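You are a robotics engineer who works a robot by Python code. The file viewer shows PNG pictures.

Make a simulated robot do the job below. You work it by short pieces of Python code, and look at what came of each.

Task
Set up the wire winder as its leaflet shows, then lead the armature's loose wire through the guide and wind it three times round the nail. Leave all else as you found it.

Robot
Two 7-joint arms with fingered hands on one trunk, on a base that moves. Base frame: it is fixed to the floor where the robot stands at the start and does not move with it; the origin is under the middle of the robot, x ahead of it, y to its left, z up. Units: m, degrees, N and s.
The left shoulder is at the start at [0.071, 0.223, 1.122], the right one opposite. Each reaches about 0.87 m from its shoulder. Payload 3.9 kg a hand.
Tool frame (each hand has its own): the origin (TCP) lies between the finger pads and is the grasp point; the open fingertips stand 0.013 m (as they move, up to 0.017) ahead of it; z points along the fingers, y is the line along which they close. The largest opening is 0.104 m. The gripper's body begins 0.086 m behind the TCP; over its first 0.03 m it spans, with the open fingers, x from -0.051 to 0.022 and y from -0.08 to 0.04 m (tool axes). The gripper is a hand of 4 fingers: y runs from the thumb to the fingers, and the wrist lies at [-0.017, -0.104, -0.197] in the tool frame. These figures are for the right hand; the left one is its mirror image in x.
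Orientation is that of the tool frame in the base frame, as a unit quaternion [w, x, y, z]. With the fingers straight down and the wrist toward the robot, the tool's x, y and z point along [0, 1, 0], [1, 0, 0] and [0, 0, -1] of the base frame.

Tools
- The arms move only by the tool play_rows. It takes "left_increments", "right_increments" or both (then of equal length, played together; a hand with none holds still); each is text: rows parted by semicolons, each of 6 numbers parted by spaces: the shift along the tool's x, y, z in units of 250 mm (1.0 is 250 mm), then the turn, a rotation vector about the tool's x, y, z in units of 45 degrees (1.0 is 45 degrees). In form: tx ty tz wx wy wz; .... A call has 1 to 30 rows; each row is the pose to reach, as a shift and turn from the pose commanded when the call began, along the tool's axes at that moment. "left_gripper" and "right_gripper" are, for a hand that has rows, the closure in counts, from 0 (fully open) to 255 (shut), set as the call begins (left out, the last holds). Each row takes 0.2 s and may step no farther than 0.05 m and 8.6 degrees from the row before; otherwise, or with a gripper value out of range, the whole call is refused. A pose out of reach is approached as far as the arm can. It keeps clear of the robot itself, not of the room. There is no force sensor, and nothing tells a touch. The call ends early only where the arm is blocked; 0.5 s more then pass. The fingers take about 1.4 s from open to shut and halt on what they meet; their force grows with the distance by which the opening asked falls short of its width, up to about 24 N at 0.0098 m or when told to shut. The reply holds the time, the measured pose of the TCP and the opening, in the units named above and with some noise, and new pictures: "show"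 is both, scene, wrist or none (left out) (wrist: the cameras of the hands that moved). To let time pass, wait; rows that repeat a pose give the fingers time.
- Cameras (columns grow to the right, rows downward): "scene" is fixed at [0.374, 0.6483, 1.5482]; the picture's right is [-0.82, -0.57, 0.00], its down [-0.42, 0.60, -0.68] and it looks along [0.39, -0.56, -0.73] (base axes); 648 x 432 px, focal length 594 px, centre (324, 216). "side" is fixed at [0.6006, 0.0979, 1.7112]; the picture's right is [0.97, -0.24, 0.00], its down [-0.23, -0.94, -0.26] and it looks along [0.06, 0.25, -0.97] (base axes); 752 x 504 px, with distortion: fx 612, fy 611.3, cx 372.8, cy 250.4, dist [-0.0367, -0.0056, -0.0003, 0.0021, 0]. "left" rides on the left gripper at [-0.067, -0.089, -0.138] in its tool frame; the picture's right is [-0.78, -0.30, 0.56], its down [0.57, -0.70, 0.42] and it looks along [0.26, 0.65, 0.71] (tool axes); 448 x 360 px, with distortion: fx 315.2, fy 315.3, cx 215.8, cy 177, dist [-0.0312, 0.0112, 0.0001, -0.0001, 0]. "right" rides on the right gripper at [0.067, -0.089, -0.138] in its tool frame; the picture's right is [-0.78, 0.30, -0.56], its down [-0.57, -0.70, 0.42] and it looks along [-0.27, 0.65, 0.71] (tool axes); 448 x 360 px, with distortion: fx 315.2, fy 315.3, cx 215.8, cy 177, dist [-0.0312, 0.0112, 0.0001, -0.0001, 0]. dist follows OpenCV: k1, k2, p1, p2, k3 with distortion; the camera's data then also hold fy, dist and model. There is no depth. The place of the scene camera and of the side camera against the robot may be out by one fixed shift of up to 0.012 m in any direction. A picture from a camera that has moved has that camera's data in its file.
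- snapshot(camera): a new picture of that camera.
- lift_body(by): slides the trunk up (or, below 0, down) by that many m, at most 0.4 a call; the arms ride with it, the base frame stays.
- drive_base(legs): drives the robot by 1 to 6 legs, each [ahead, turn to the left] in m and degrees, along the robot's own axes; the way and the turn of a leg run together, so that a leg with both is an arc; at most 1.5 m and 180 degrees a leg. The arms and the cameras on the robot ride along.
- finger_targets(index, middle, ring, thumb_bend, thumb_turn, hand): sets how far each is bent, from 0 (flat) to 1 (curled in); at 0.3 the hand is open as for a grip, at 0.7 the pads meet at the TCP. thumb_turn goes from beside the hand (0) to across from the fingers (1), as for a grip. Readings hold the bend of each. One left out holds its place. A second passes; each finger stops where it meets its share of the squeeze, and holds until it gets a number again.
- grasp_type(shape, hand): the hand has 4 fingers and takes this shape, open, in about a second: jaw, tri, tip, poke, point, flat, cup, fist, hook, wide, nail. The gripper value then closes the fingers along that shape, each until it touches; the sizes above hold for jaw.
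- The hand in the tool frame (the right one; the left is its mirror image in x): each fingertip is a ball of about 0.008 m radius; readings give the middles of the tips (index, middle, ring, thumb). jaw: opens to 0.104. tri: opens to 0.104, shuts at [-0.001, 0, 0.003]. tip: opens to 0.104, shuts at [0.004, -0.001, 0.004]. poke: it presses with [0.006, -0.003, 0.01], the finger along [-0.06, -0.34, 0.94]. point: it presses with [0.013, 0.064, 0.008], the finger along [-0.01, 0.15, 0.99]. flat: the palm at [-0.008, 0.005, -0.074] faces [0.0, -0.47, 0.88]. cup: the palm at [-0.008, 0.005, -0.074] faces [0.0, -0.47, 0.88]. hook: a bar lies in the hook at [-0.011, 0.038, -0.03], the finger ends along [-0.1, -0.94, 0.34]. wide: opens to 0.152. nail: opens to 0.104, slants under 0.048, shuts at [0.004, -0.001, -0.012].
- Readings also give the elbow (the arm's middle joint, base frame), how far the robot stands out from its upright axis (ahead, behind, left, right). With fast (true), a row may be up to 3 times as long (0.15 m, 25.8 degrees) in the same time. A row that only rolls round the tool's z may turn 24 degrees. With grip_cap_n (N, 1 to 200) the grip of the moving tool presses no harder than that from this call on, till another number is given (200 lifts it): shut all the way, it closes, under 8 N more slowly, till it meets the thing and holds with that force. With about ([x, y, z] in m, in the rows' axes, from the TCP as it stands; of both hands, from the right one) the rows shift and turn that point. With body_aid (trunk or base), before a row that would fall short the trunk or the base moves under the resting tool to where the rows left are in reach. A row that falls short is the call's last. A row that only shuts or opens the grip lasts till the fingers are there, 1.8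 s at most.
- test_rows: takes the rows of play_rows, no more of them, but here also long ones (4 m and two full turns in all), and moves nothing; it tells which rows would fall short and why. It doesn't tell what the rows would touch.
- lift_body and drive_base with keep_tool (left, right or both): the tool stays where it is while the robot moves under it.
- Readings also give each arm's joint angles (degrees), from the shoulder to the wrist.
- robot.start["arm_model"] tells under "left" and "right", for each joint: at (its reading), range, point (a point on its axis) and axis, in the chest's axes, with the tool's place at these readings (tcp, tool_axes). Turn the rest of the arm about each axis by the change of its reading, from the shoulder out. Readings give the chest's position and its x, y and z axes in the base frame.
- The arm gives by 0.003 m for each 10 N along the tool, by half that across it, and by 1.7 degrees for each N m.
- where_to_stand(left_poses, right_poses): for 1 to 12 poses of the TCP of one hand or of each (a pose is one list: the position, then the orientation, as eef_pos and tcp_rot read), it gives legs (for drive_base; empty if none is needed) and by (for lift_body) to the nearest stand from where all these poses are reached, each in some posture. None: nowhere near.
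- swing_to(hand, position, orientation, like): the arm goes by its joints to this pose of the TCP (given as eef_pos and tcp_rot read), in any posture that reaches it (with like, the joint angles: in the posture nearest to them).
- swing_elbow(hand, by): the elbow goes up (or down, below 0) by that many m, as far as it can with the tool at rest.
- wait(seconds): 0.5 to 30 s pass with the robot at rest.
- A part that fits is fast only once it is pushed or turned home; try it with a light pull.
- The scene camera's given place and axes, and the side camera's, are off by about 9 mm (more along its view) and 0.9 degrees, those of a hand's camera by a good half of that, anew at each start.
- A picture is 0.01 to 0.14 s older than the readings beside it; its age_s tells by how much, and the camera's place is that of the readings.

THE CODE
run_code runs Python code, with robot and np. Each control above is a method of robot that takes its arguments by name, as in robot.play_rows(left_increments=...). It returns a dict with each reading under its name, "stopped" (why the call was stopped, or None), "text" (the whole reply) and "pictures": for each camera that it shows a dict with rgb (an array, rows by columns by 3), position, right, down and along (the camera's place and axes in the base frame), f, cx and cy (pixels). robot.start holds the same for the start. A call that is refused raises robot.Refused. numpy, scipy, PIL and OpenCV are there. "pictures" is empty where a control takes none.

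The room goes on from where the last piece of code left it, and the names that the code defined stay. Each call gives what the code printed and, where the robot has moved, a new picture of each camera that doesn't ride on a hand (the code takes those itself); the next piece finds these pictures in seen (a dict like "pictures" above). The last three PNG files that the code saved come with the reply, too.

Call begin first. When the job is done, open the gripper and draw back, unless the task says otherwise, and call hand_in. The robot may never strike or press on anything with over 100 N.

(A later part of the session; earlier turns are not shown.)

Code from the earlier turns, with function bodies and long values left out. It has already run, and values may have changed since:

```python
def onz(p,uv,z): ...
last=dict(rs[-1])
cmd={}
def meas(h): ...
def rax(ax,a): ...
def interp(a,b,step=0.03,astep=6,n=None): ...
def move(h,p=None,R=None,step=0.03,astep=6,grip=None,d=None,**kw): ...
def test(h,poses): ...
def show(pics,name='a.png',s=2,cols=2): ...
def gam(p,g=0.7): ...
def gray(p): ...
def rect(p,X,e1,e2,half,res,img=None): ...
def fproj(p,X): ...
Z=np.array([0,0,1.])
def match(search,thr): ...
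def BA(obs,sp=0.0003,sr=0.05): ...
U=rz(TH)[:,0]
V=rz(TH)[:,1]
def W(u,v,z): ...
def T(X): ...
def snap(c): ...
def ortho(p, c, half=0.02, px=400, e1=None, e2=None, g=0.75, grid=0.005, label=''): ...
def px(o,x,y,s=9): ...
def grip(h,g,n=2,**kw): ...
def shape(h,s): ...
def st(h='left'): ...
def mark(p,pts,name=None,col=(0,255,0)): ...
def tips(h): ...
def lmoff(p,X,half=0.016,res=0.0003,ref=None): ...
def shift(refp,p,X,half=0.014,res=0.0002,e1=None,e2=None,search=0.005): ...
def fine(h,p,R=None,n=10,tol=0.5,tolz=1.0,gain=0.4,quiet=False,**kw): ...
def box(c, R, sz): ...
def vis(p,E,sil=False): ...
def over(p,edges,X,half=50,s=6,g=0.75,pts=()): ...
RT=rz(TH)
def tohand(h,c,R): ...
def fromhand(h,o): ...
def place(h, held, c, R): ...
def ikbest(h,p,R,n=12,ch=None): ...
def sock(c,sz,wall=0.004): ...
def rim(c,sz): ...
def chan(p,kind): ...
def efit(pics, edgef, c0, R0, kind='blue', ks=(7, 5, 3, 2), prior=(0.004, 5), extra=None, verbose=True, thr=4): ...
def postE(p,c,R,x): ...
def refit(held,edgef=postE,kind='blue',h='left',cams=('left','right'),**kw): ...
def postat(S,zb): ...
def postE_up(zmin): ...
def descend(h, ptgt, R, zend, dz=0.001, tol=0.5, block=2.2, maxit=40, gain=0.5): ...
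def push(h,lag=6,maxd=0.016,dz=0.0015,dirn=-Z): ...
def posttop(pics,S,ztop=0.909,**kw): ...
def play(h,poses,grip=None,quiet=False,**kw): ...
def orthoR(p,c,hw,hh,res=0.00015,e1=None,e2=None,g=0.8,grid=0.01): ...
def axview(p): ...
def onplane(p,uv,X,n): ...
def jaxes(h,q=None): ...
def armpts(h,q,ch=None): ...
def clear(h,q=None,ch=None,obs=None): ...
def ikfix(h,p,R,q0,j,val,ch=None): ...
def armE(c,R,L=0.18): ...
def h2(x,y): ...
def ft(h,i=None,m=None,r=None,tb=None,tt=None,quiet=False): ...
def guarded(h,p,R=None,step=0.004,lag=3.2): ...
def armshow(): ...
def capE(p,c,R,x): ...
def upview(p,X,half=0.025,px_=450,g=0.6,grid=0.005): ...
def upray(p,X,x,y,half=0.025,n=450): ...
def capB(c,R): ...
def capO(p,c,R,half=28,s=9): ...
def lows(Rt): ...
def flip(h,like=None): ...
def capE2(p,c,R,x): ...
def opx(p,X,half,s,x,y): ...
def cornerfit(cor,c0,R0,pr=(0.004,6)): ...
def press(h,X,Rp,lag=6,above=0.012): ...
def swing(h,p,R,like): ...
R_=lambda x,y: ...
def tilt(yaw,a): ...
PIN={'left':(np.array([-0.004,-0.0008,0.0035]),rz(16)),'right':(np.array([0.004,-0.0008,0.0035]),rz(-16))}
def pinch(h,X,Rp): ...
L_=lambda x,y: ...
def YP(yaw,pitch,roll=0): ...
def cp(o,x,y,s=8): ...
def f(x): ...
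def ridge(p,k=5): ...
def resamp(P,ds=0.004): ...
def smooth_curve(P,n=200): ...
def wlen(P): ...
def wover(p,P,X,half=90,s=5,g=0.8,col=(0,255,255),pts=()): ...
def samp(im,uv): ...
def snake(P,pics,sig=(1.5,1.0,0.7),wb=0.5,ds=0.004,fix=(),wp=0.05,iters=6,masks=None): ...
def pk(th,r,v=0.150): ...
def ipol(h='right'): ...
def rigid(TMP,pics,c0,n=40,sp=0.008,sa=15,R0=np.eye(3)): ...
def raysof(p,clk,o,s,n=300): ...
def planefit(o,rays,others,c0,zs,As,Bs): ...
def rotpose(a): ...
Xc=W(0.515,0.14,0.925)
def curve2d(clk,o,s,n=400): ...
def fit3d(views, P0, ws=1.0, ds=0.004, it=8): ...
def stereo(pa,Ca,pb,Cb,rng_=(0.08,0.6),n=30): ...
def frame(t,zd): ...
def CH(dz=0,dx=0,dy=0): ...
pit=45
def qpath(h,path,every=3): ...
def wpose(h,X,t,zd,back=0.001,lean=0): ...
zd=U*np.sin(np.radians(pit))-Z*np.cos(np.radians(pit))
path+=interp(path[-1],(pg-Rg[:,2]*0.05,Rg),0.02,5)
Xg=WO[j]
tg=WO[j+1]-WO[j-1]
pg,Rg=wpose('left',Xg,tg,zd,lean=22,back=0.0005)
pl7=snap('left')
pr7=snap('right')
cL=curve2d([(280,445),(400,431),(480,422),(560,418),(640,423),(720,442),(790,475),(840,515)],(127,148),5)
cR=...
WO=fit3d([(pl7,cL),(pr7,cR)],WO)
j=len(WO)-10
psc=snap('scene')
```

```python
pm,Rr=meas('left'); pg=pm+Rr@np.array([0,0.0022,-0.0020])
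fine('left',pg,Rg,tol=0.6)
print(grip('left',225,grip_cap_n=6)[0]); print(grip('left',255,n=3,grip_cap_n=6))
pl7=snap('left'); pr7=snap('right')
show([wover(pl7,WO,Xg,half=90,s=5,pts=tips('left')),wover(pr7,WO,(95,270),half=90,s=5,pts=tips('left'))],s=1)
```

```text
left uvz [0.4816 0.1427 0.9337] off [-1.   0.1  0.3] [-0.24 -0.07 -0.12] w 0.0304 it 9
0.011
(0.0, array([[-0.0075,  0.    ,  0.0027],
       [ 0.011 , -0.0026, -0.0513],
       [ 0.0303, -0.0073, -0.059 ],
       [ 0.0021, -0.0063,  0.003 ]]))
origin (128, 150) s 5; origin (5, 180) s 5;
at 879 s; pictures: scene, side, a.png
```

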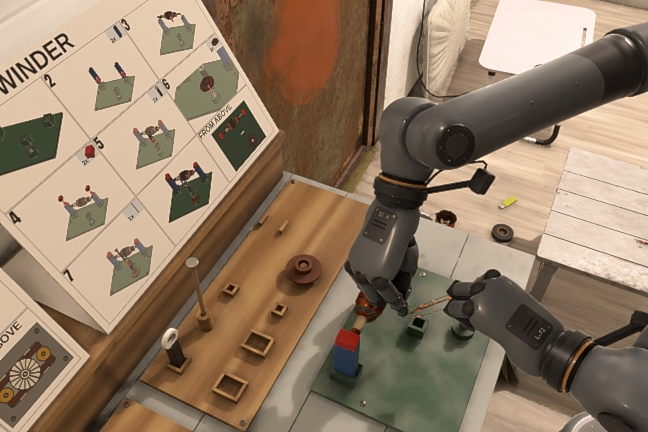

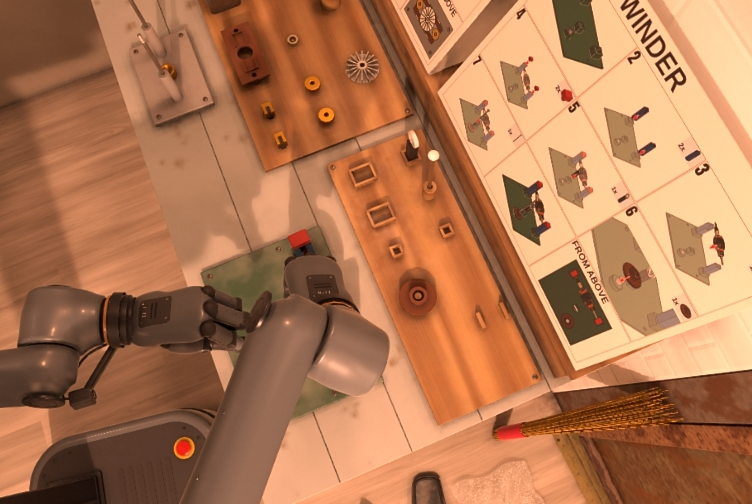

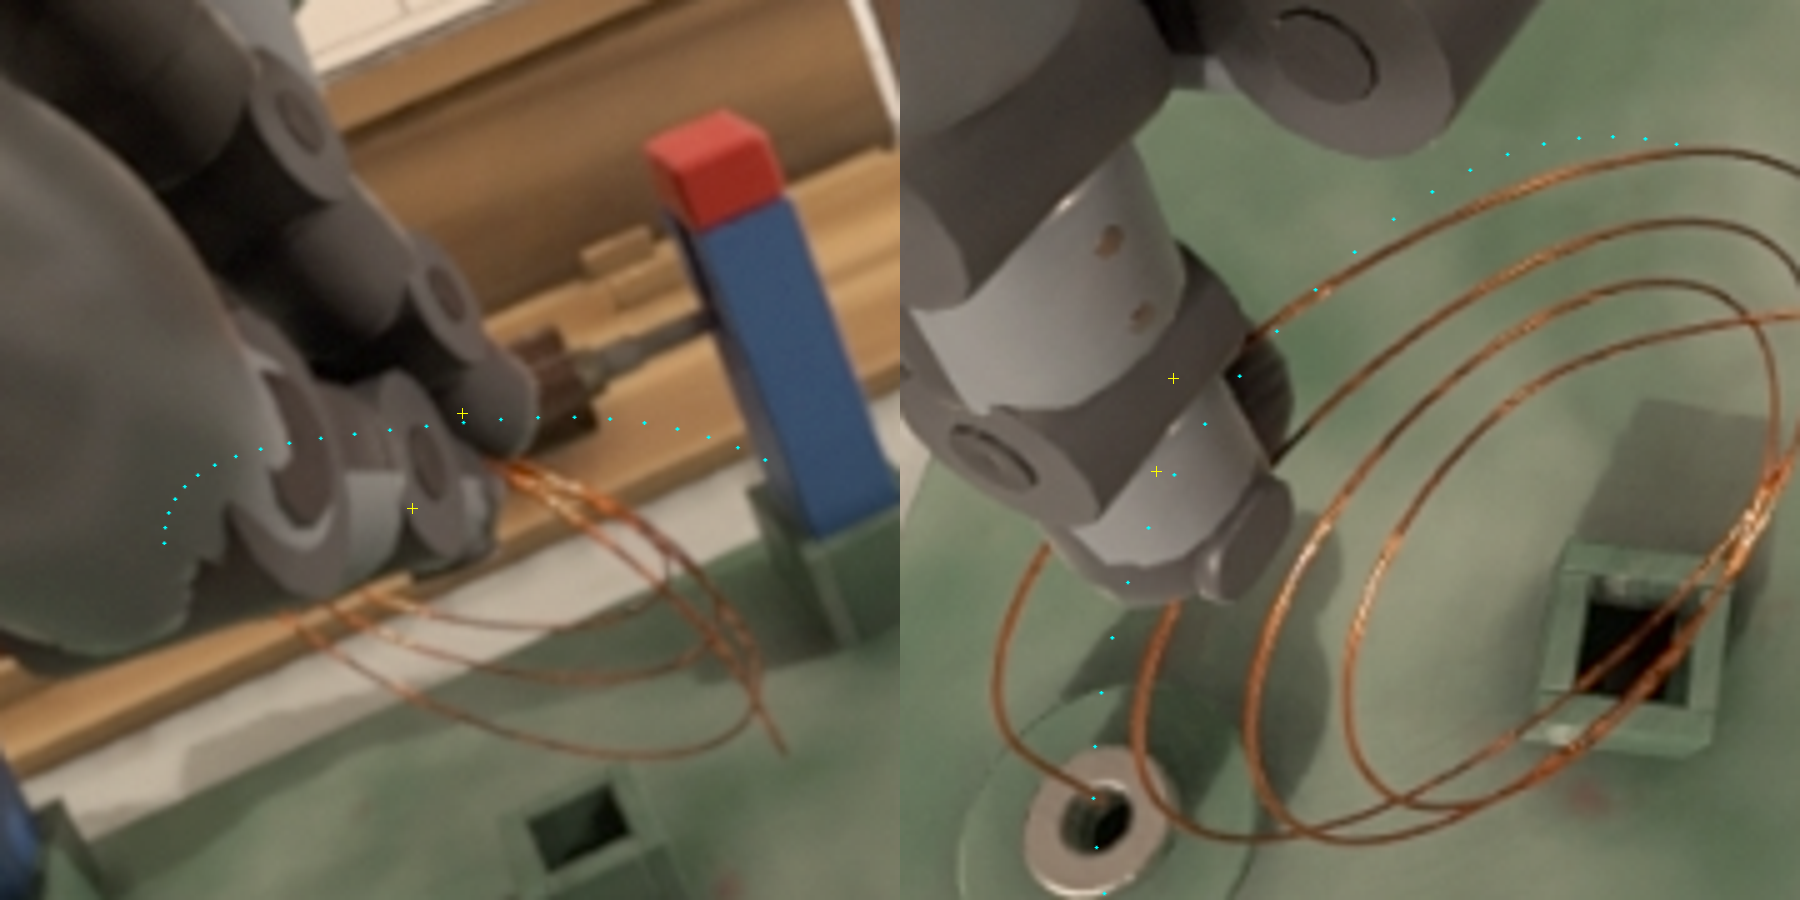

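```python
pL0,RL0=cmd['left']
move('left',d=-U*0.022-Z*0.018,step=0.005); print(last['left_joint angles'],np.array(last['left_fingertips'])[[0,3]])
pl7=snap('left'); pr7=snap('right')
show([gam(pl7,.8),gam(pr7,.8)],s=2)
```

```text
left uvz [0.4613 0.1422 0.9158] err mm [1.3 0.8 0.2] deg [ 0.1 -0.1 -0.1] w 0.0
[-40.8, 13.1, -15.2, 131.2, 17.9, -11.7, 2.2] [[-0.0072 -0.001   0.0033]
 [ 0.0022 -0.0049  0.004 ]]
at 881 s; pictures: scene, side, a.png
```

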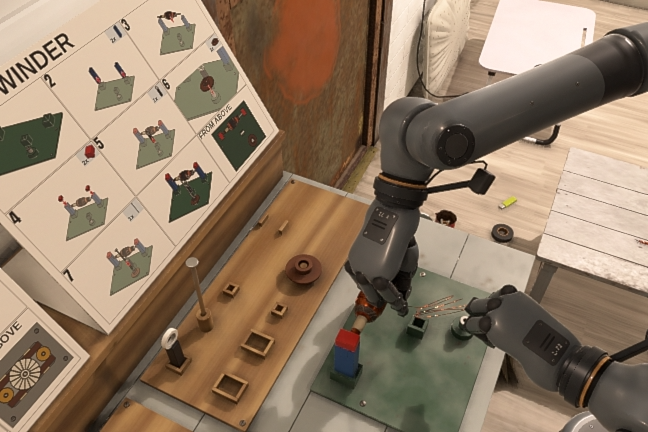

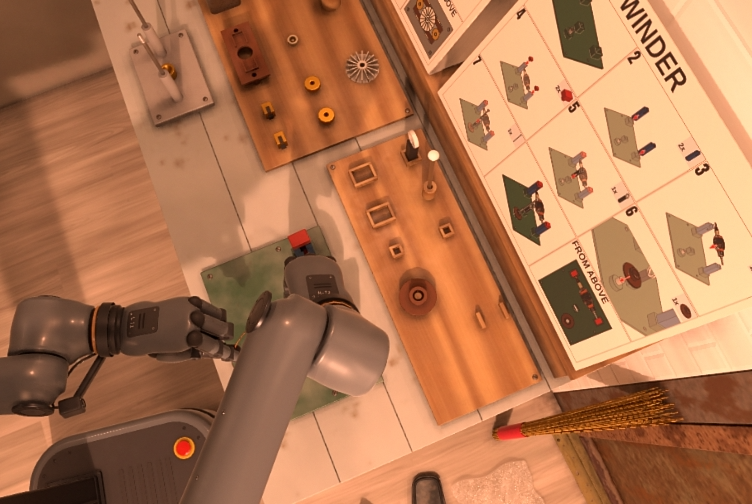

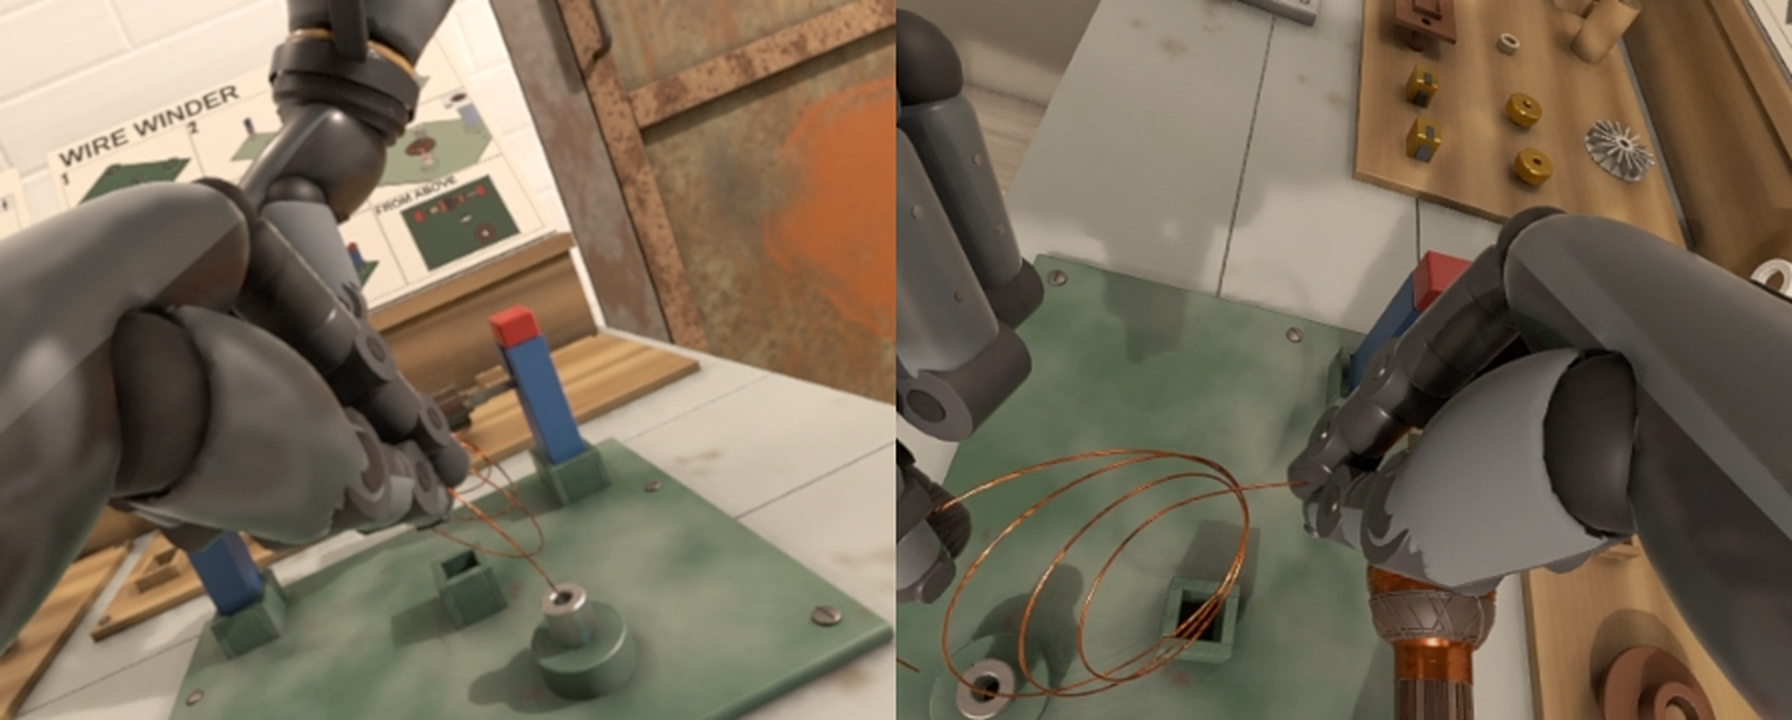

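```python
psd=snap('side')
for uv in [(2,108),(105,53)]: print(T(onz(psd,uv,0.0)))
for uv in [(112,45),(160,200),(255,440)]: print('edge',T(onz(psd,uv,0.82)))
wp=[(W(0.42,0.17,0.895),YP(-20,30)),(W(0.38,0.26,0.895),YP(-50,15)),(W(0.34,0.36,0.895),YP(-75,5)),(W(0.29,0.50,0.895),YP(-90,0)),(W(0.24,0.65,0.895),YP(-90,-5)),(W(0.18,0.80,0.895),YP(-90,-15))]
path=[cmd['left']]
for w_ in wp: path+=interp(path[-1],w_,0.02,5)
qpath('left',path,4)
```

```text
[-0.1379  1.2996 -0.    ]
[0.2209 1.3564 0.    ]
edge [0.4188 0.7145 0.82  ]
edge [0.4128 0.4198 0.82  ]
edge [0.4285 0.0305 0.82  ]
0 [-41.  13. -15. 131.  18. -12.   2.] 0.0 0.141
4 [-47.  18. -15. 136.   9. -20.  -3.] 0.0 0.168
8 [-50.  59.  -5. 137.  35. -12.   1.] 0.0 0.177
12 [-63.  90.   4. 123.   2.  17.  45.] 0.0 0.138
16 [-63.  87.  12. 107. -31.  42.  64.] 0.0 0.101
20 [-63.  84.  15.  97. -39.  57.  59.] 0.0 0.087
24 [-63.  84.  15.  86. -41.  68.  48.] 0.0 0.096
28 [-61.  84.  12.  74. -41.  75.  39.] 0.0 0.118
32 [-51.  84.   4.  57. -41.  83.  30.] 0.0 0.142
36 [-37.  82.  -7.  38. -45.  89.  21.] 0.0 0.171
40 [   6.   82. -144.   17.   50.   94.   -2.] 1.4 0.209
42 [   4.   82. -144.   17.   53.   90.   -4.] 14.3 0.228
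at 881 s; pictures: none, as the robot has not moved
```

```python
wp=[(W(0.42,0.18,0.895),YP(-25,25)),(W(0.37,0.28,0.895),YP(-55,5)),(W(0.30,0.40,0.895),YP(-80,-10)),(W(0.20,0.52,0.895),YP(-85,-15)),(W(0.07,0.645,0.895),YP(-85,-20))]
path=[cmd['left']]
for w_ in wp: path+=interp(path[-1],w_,0.035,7)
print(len(path)); r=test('left',path[1:31])
for w_ in wp: print([ (round(a),b) for a,b in ikbest('left',*w_,10)[:3]])
```

```text
27
every row is in reach
left fingertips at the last pose, as now bent (base frame): [[-0.031, 0.648, 0.891], [-0.009, 0.634, 0.948], [0.01, 0.638, 0.957], [-0.022, 0.655, 0.892]]
[(19, array([-36.,  70., -22., 125., -60., -18., 109.])), (19, array([-36.,  69., -22., 125., -59., -18., 107.])), (15, array([-41.,  52., -18., 129., -32., -14.,  65.]))]
[(13, array([ -32.,  123.,  -15.,  122., -151.,  -17., -130.])), (8, array([-29.,  10.,  23., 136.,  59., -90., -55.])), (8, array([-29.,  11.,  23., 136.,  59., -90., -55.]))]
[(23, array([  40.,  124., -106.,  118.,  -23.,   33.,   49.])), (14, array([-46.,  44.,  30., 130.,  82., -86., -74.])), (14, array([-42.,  38.,  30., 130.,  79., -91., -75.]))]
[(18, array([  12.,  129., -100.,  112.,    1.,   38.,   10.])), (18, array([  8., 129., -97., 113.,   4.,  38.,   8.])), (18, array([  2., 129., -92., 114.,   7.,  38.,   6.]))]
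[(26, array([-14., 121., -99.,  96.,  29.,  49., -23.])), (26, array([-16., 121., -98.,  96.,  30.,  49., -23.])), (26, array([  -7.,  121., -105.,   96.,   27.,   49.,  -22.]))]
at 881 s; pictures: scene, side
```

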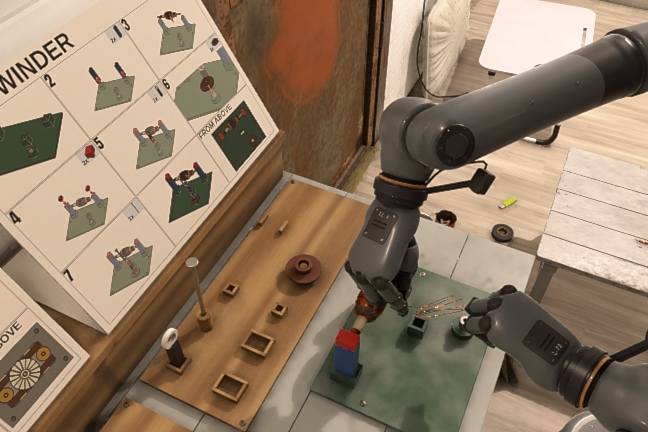

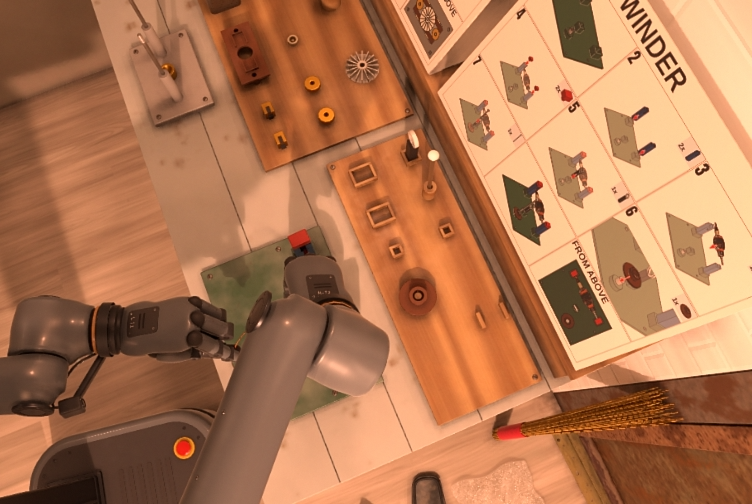

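```python
move('left',*wp[0],step=0.01,astep=3); print(last['left_joint angles'])
move('left',*wp[1],step=0.012,astep=3); print(last['left_joint angles'],np.array(last['left_fingertips'])[[0,3]],np.array(last['right_fingertips'])[[0,3]])
pl7=snap('left'); pr7=snap('right')
show([gam(pl7,.8),gam(pr7,.8)],s=2)
```

```text
left uvz [0.4199 0.1808 0.8942] err mm [-0.1  0.8 -0.8] deg [-0.2  0.1  0.3] w 0.0
[-43.8, 28.6, -12.4, 137.3, 15.8, -25.4, 0.4]
left uvz [0.3704 0.2794 0.8947] err mm [ 0.4 -0.6 -0.3] deg [-0.3 -0.1 -0.1] w 0.0
[-64.4, 88.9, 22.0, 135.0, 99.1, -18.6, -41.7] [[-0.0072 -0.001   0.0033]
 [ 0.0022 -0.0049  0.004 ]] [[ 0.0069  0.0006  0.0037]
 [-0.0023 -0.0035  0.0022]]
at 886 s; pictures: scene, side, a.png
```

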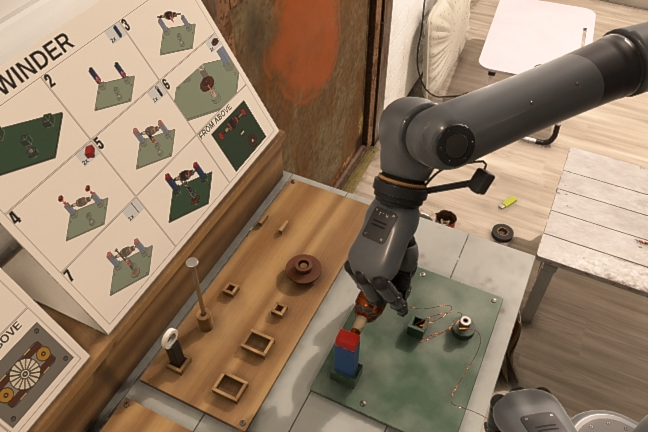

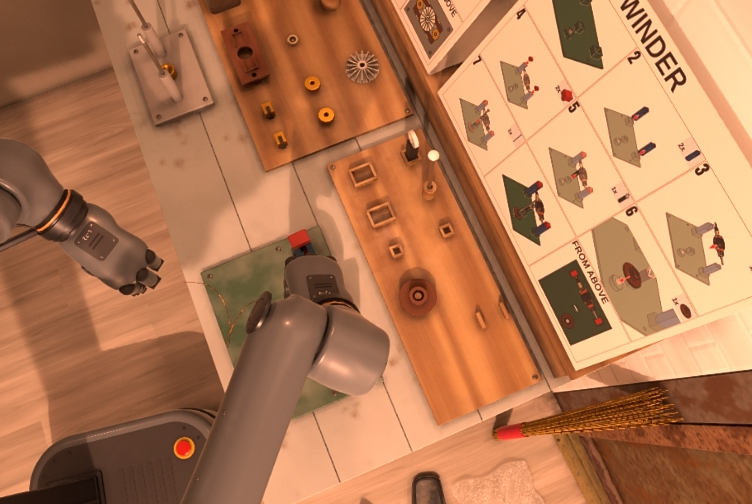

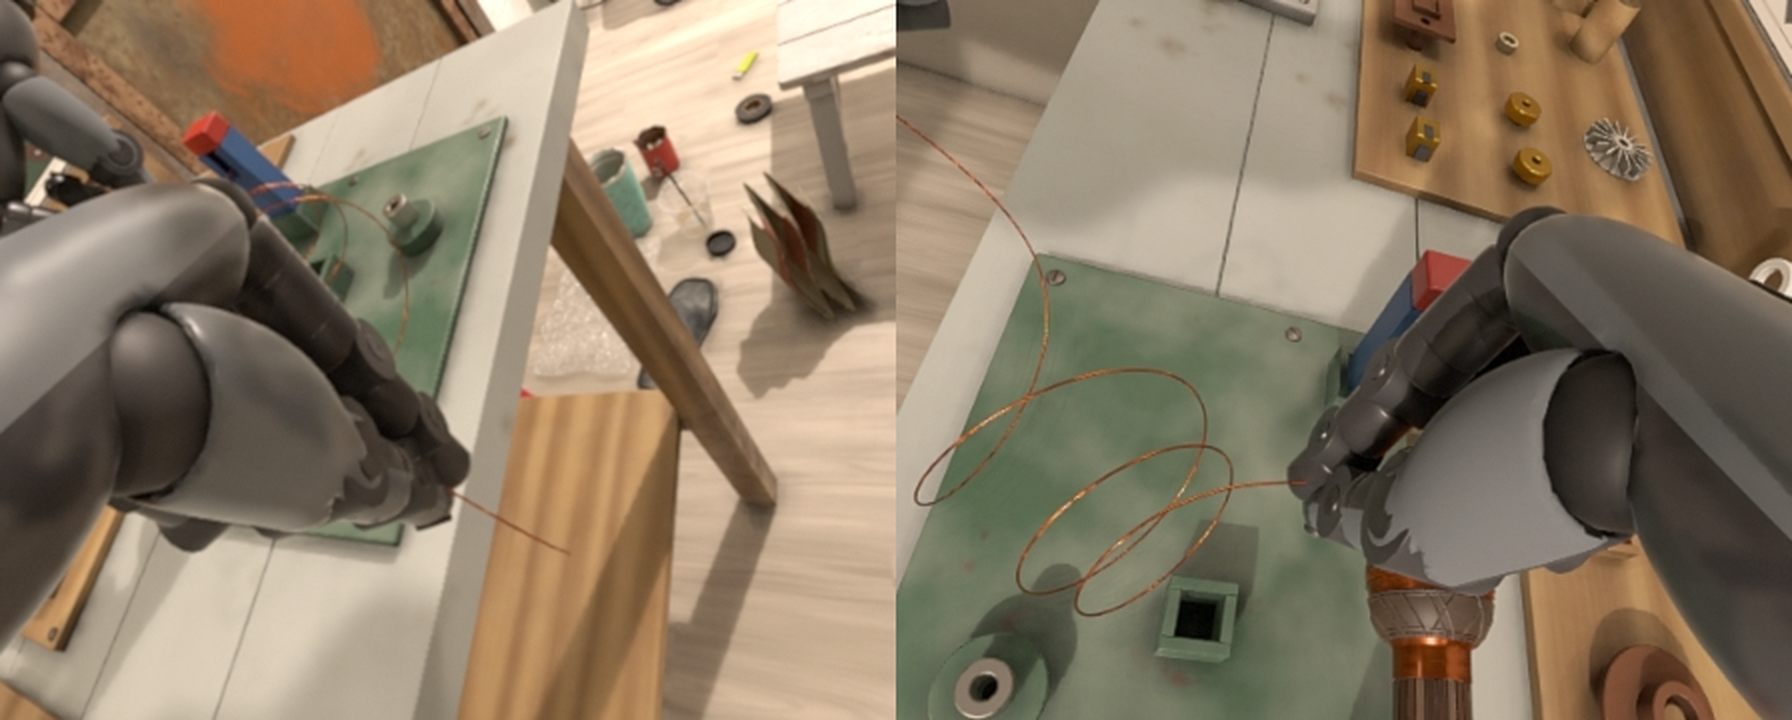

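```python
move('left',*wp[2],step=0.012,astep=3); print(last['left_joint angles'],np.array(last['left_fingertips'])[[0,3]],np.array(last['right_fingertips'])[[0,3]])
pl7=snap('left'); pr7=snap('right')
show([gam(pl7,.8),gam(pr7,.8)],s=2)
```

```text
left uvz [0.3005 0.4006 0.8954] err mm [0.5 0.6 0.4] deg [-0.1  0.2  0.3] w 0.0
[-59.6, 65.5, 30.3, 128.5, 95.9, -64.4, -73.7] [[-0.0072 -0.001   0.0033]
 [ 0.0022 -0.0049  0.004 ]] [[ 0.0069  0.0006  0.0037]
 [-0.0023 -0.0035  0.0022]]
at 889 s; pictures: scene, side, a.png
```

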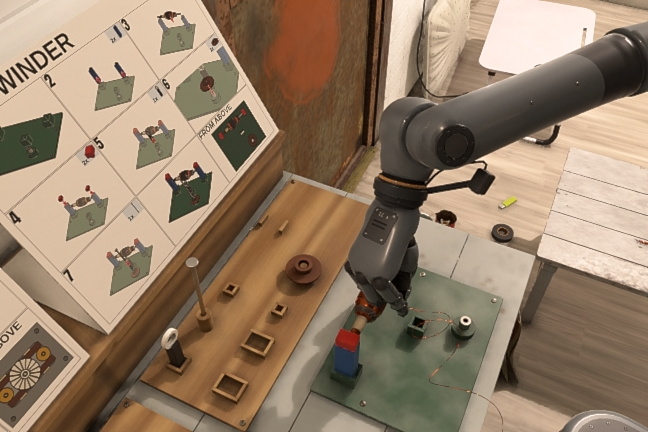

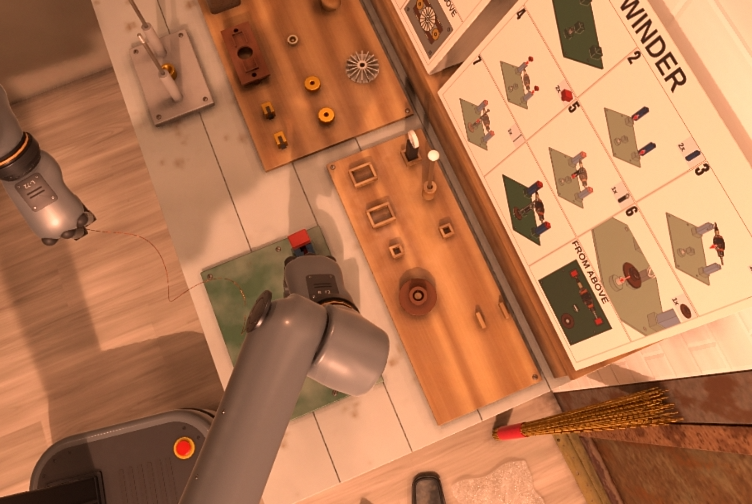

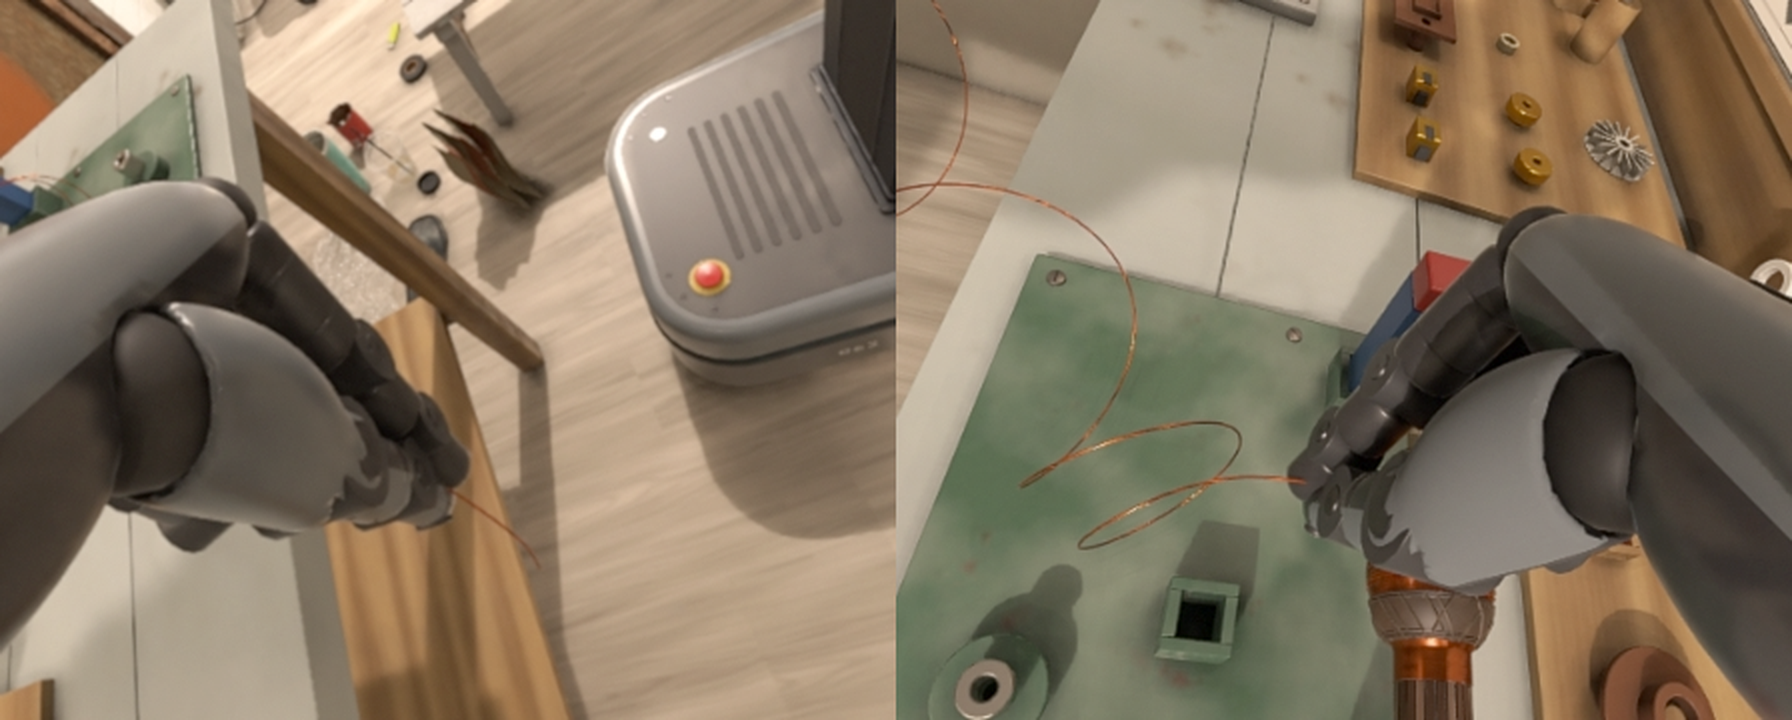

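```python
prA=pr7; psA=snap('side')
move('left',*wp[3],step=0.012,astep=3); print(last['left_joint angles'],np.array(last['left_fingertips'])[[0,3]],np.array(last['right_fingertips'])[[0,3]])
prB=snap('right'); psB=snap('side'); plB=snap('left')
move('left',*wp[2],step=0.012,astep=3)
prC=snap('right'); psC=snap('side'); plC=snap('left')
show([gam(p,.8)['rgb'][:,:230] for p in (prA,prB,prC)],s=2.4,cols=3)
show([gam(p,.8)['rgb'][130:380,:290] for p in (psA,psB,psC)],'b.png',s=2,cols=3)
show([plB,plC],'c.png',s=1.5)
```

```text
left uvz [0.1984 0.5198 0.8939] err mm [-1.6 -0.2 -1.1] deg [-0.4 -0.   0.4] w 0.0
[-55.0, 37.0, 43.5, 120.5, 83.1, -93.8, -99.5] [[-0.0072 -0.001   0.0033]
 [ 0.0022 -0.0049  0.004 ]] [[ 0.0069  0.0006  0.0037]
 [-0.0023 -0.0035  0.0022]]
left uvz [0.3003 0.3997 0.8936] err mm [ 0.3 -0.3 -1.4] deg [ 0.2  0.3 -0. ] w 0.0
at 895 s; pictures: scene, side, a.png, b.png, c.png
```

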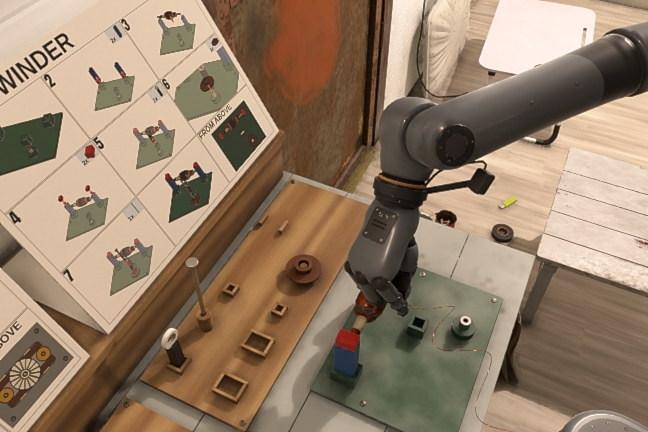

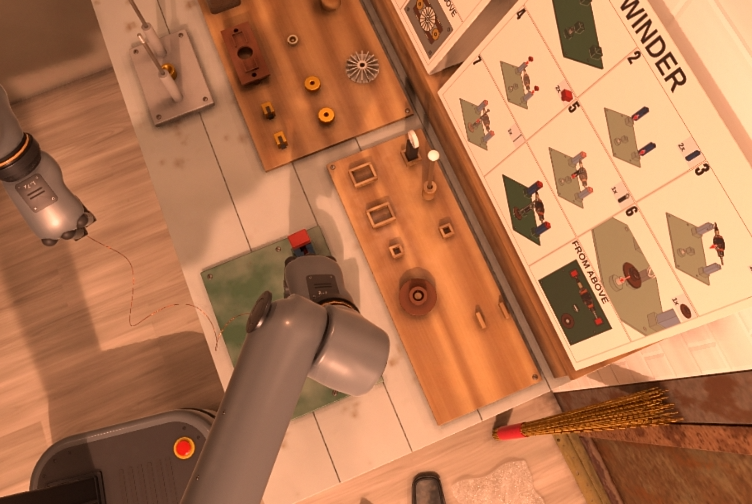

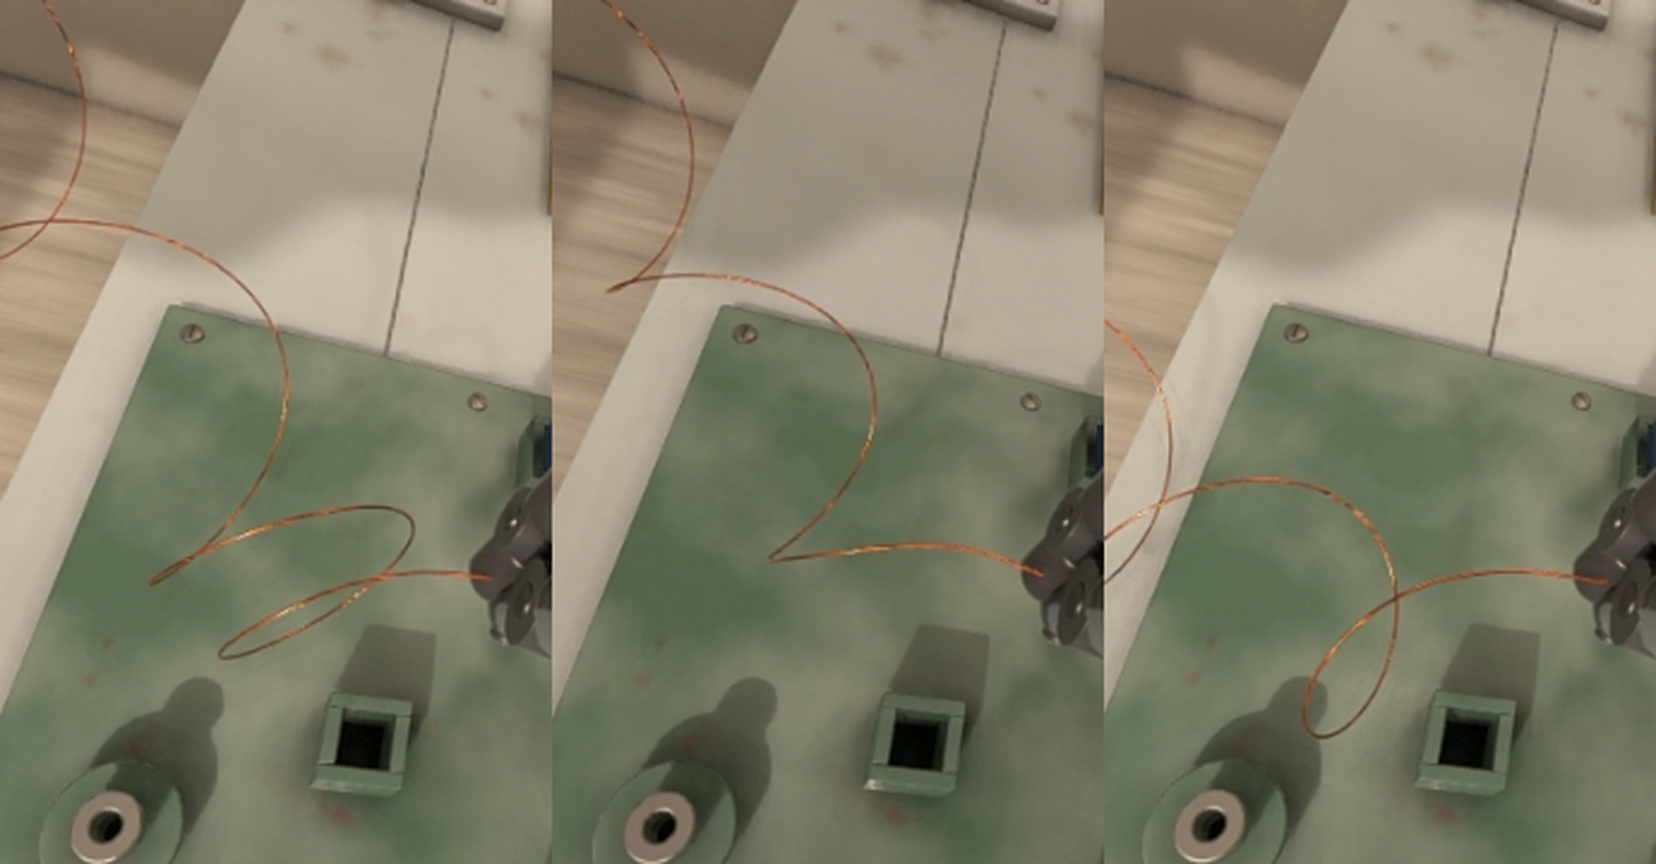

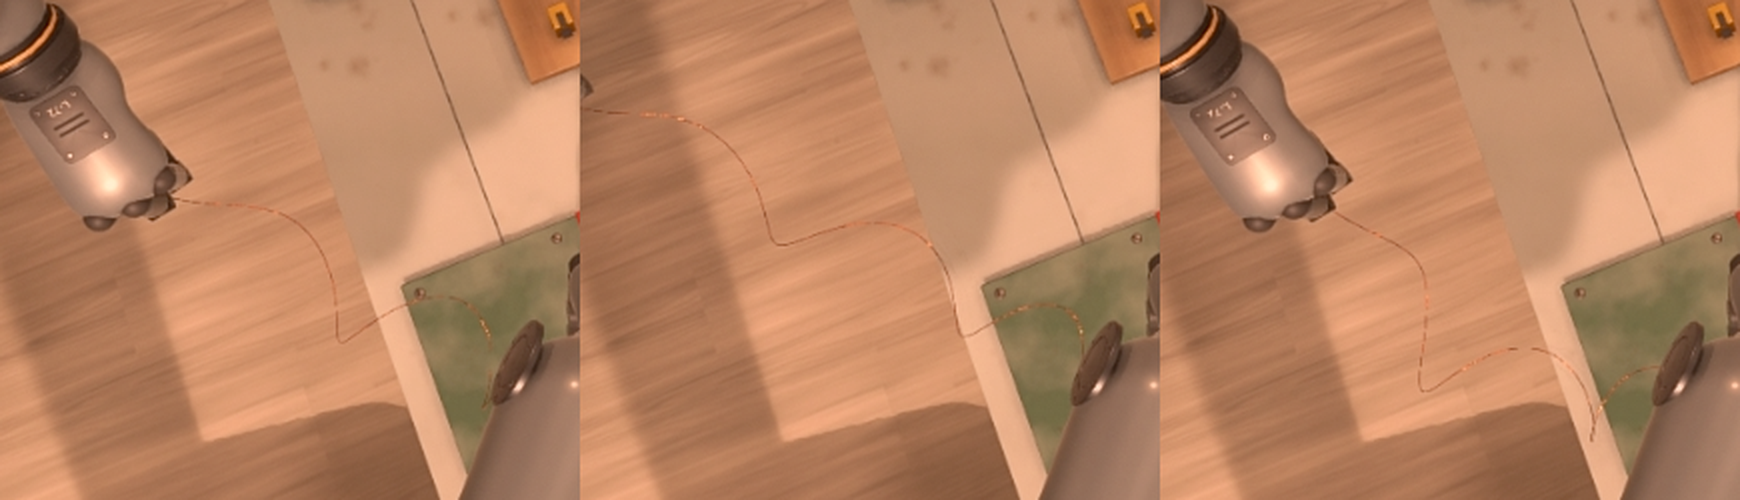

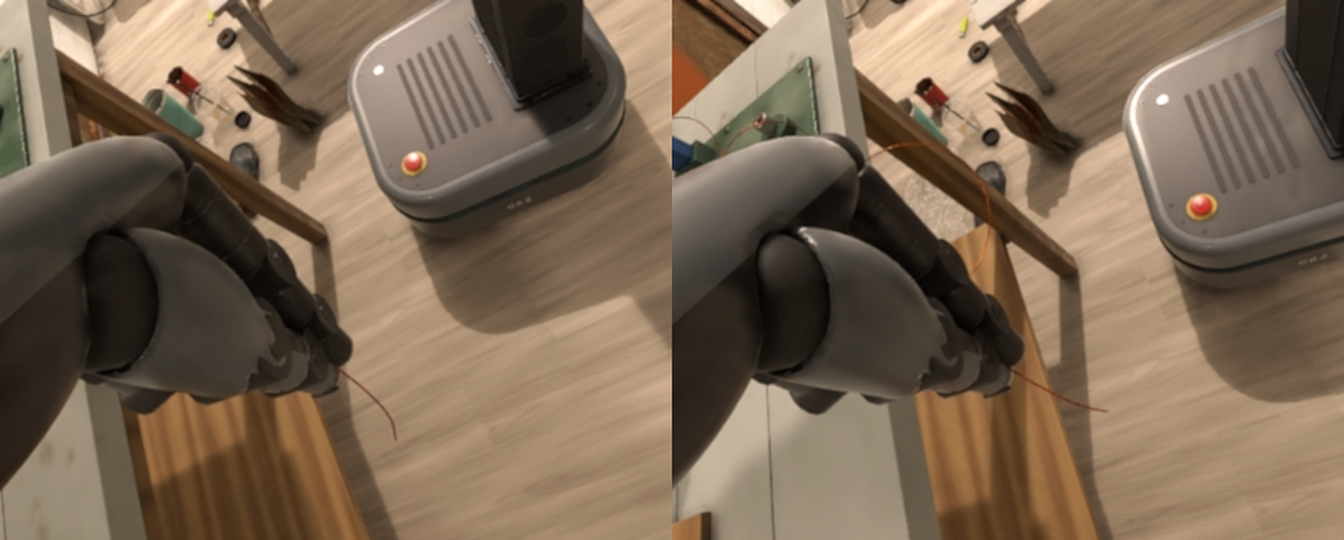

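```python
move('left',*wp[3],step=0.015,astep=3)
PR=meas('right')[0]+meas('right')[1]@PIN['right'][0]; dirp=(wp[3][0]-PR)/np.linalg.norm(wp[3][0]-PR); print(np.linalg.norm(wp[3][0]-PR),T(dirp))
for D_ in (0.58,0.64):
    r=move('left',PR+dirp*D_,YP(-80,-22),step=0.01,astep=3); print(last['left_joint angles'],np.array(last['left_fingertips'])[[0,3]],np.array(last['right_fingertips'])[[0,3]])
    if r['stopped']: break
prB=snap('right'); psB=snap('side'); plB=snap('left')
show([gam(prB,.8),gam(plB,.8)],s=2)
```

```text
left uvz [0.2    0.5208 0.8931] err mm [-0.   0.8 -1.9] deg [-0.4  0.1  0.3] w 0.0
0.49425177489643163 [-0.7084  0.7054 -0.0214]
left uvz [0.1401 0.5805 0.8929] err mm [ 0.8 -0.  -0.3] deg [ 0.1 -0.2 -0.2] w 0.0
[-56.7, 30.6, 48.9, 116.6, 75.0, -94.4, -106.6] [[-0.0072 -0.001   0.0033]
 [ 0.0022 -0.0049  0.004 ]] [[ 0.0069  0.0006  0.0037]
 [-0.0016 -0.0028  0.0033]]
left uvz [0.0979 0.6221 0.8919] err mm [ 1.2 -0.7  0. ] deg [ 0.1 -0.2 -0.2] w 0.0
[-58.0, 31.8, 52.3, 107.5, 77.1, -94.4, -115.8] [[-0.0072 -0.001   0.0033]
 [ 0.0022 -0.0049  0.004 ]] [[ 0.0069  0.0006  0.0037]
 [-0.0016 -0.0028  0.0033]]
at 902 s; pictures: scene, side, a.png
```

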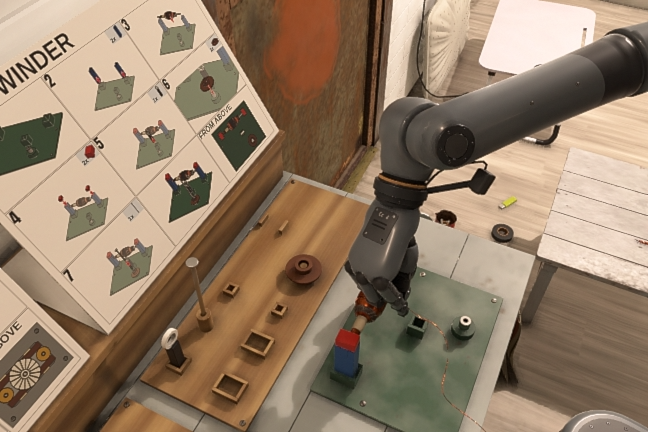

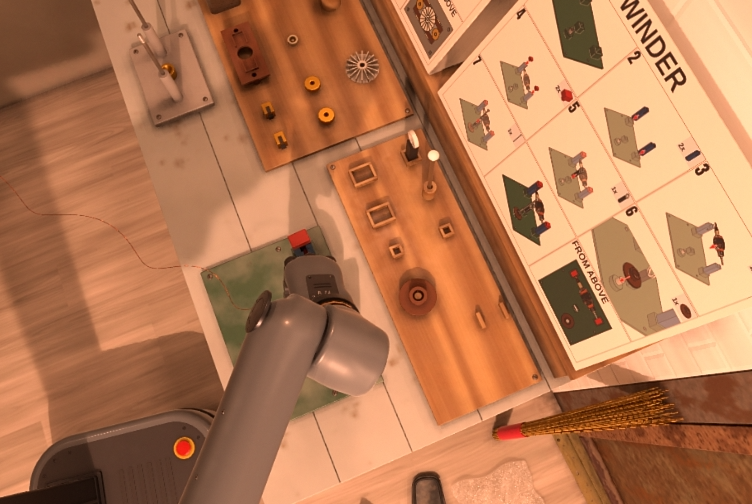

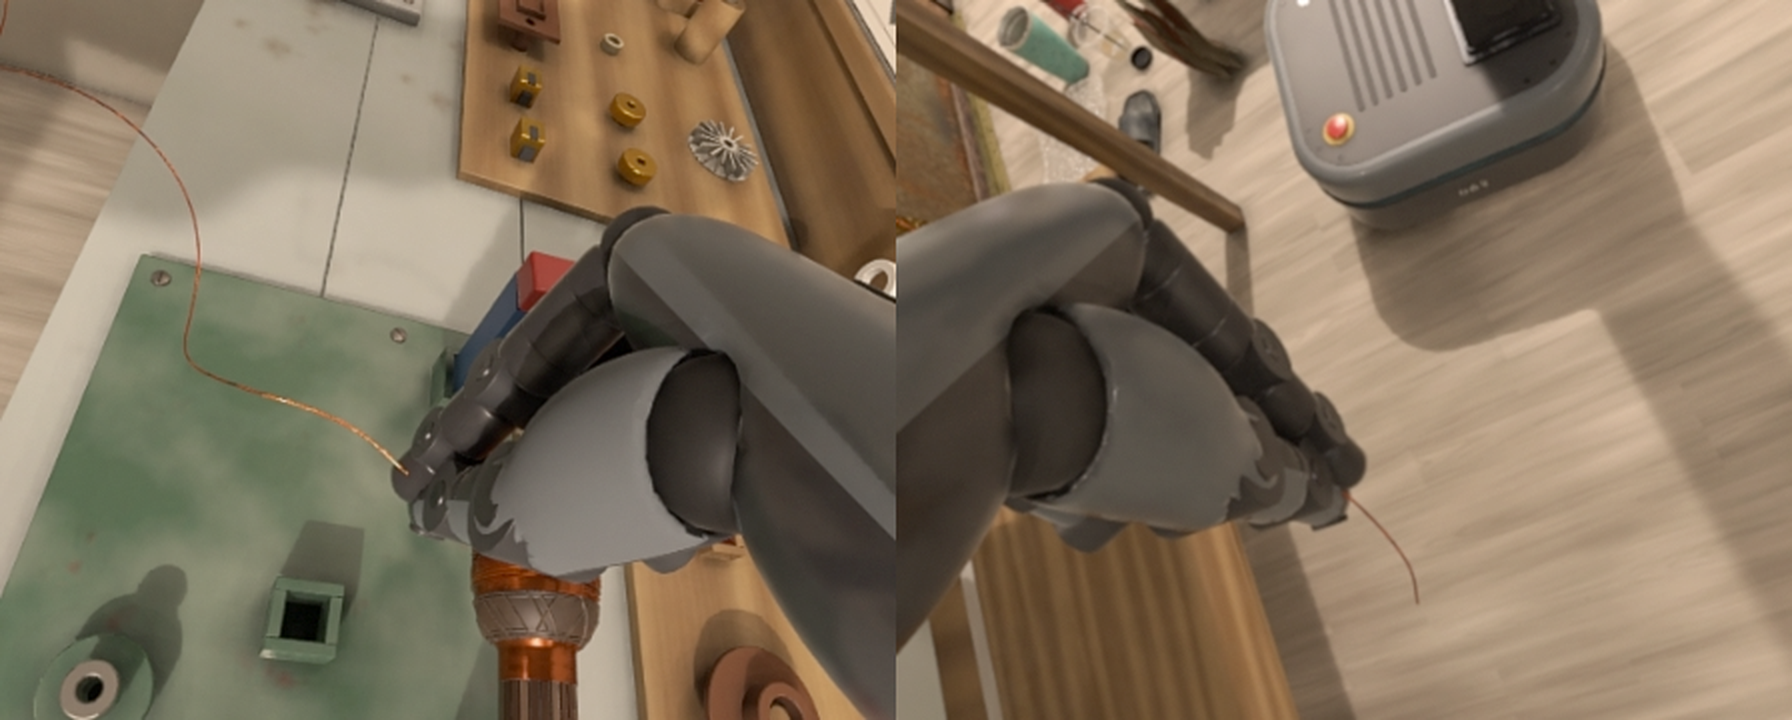

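```python
out=[]
for D_ in (0.66,0.68):
    r=move('left',PR+dirp*D_,step=0.005); print(np.array(last['left_fingertips'])[[0,3]].tolist(),np.array(last['right_fingertips'])[[0,3]].tolist())
    out.append((snap('right'),snap('side'),snap('left')))
show([gam(o_[0],.8)['rgb'][:270,:230] for o_ in out]+[gam(o_[2],.8)['rgb'][90:,100:330] for o_ in out],s=2,cols=4)
show([gam(o_[1],.8)['rgb'][130:340,:290] for o_ in out],'b.png',s=3,cols=2)
```

```text
left uvz [0.0818 0.637  0.8906] err mm [-0.8  0.  -0.8] deg [-0.1 -0.1 -0.3] w 0.0
[[-0.0072, -0.001, 0.0033], [0.0022, -0.0049, 0.004]] [[0.0069, 0.0006, 0.0037], [-0.0016, -0.0028, 0.0033]]
left uvz [0.068  0.6509 0.8897] err mm [-0.4 -0.1 -1.3] deg [-0.1 -0.2 -0.2] w 0.0
[[-0.0072, -0.001, 0.0033], [0.0022, -0.0049, 0.004]] [[0.0069, 0.0006, 0.0037], [-0.0016, -0.0028, 0.0033]]
at 904 s; pictures: scene, side, a.png, b.png
```

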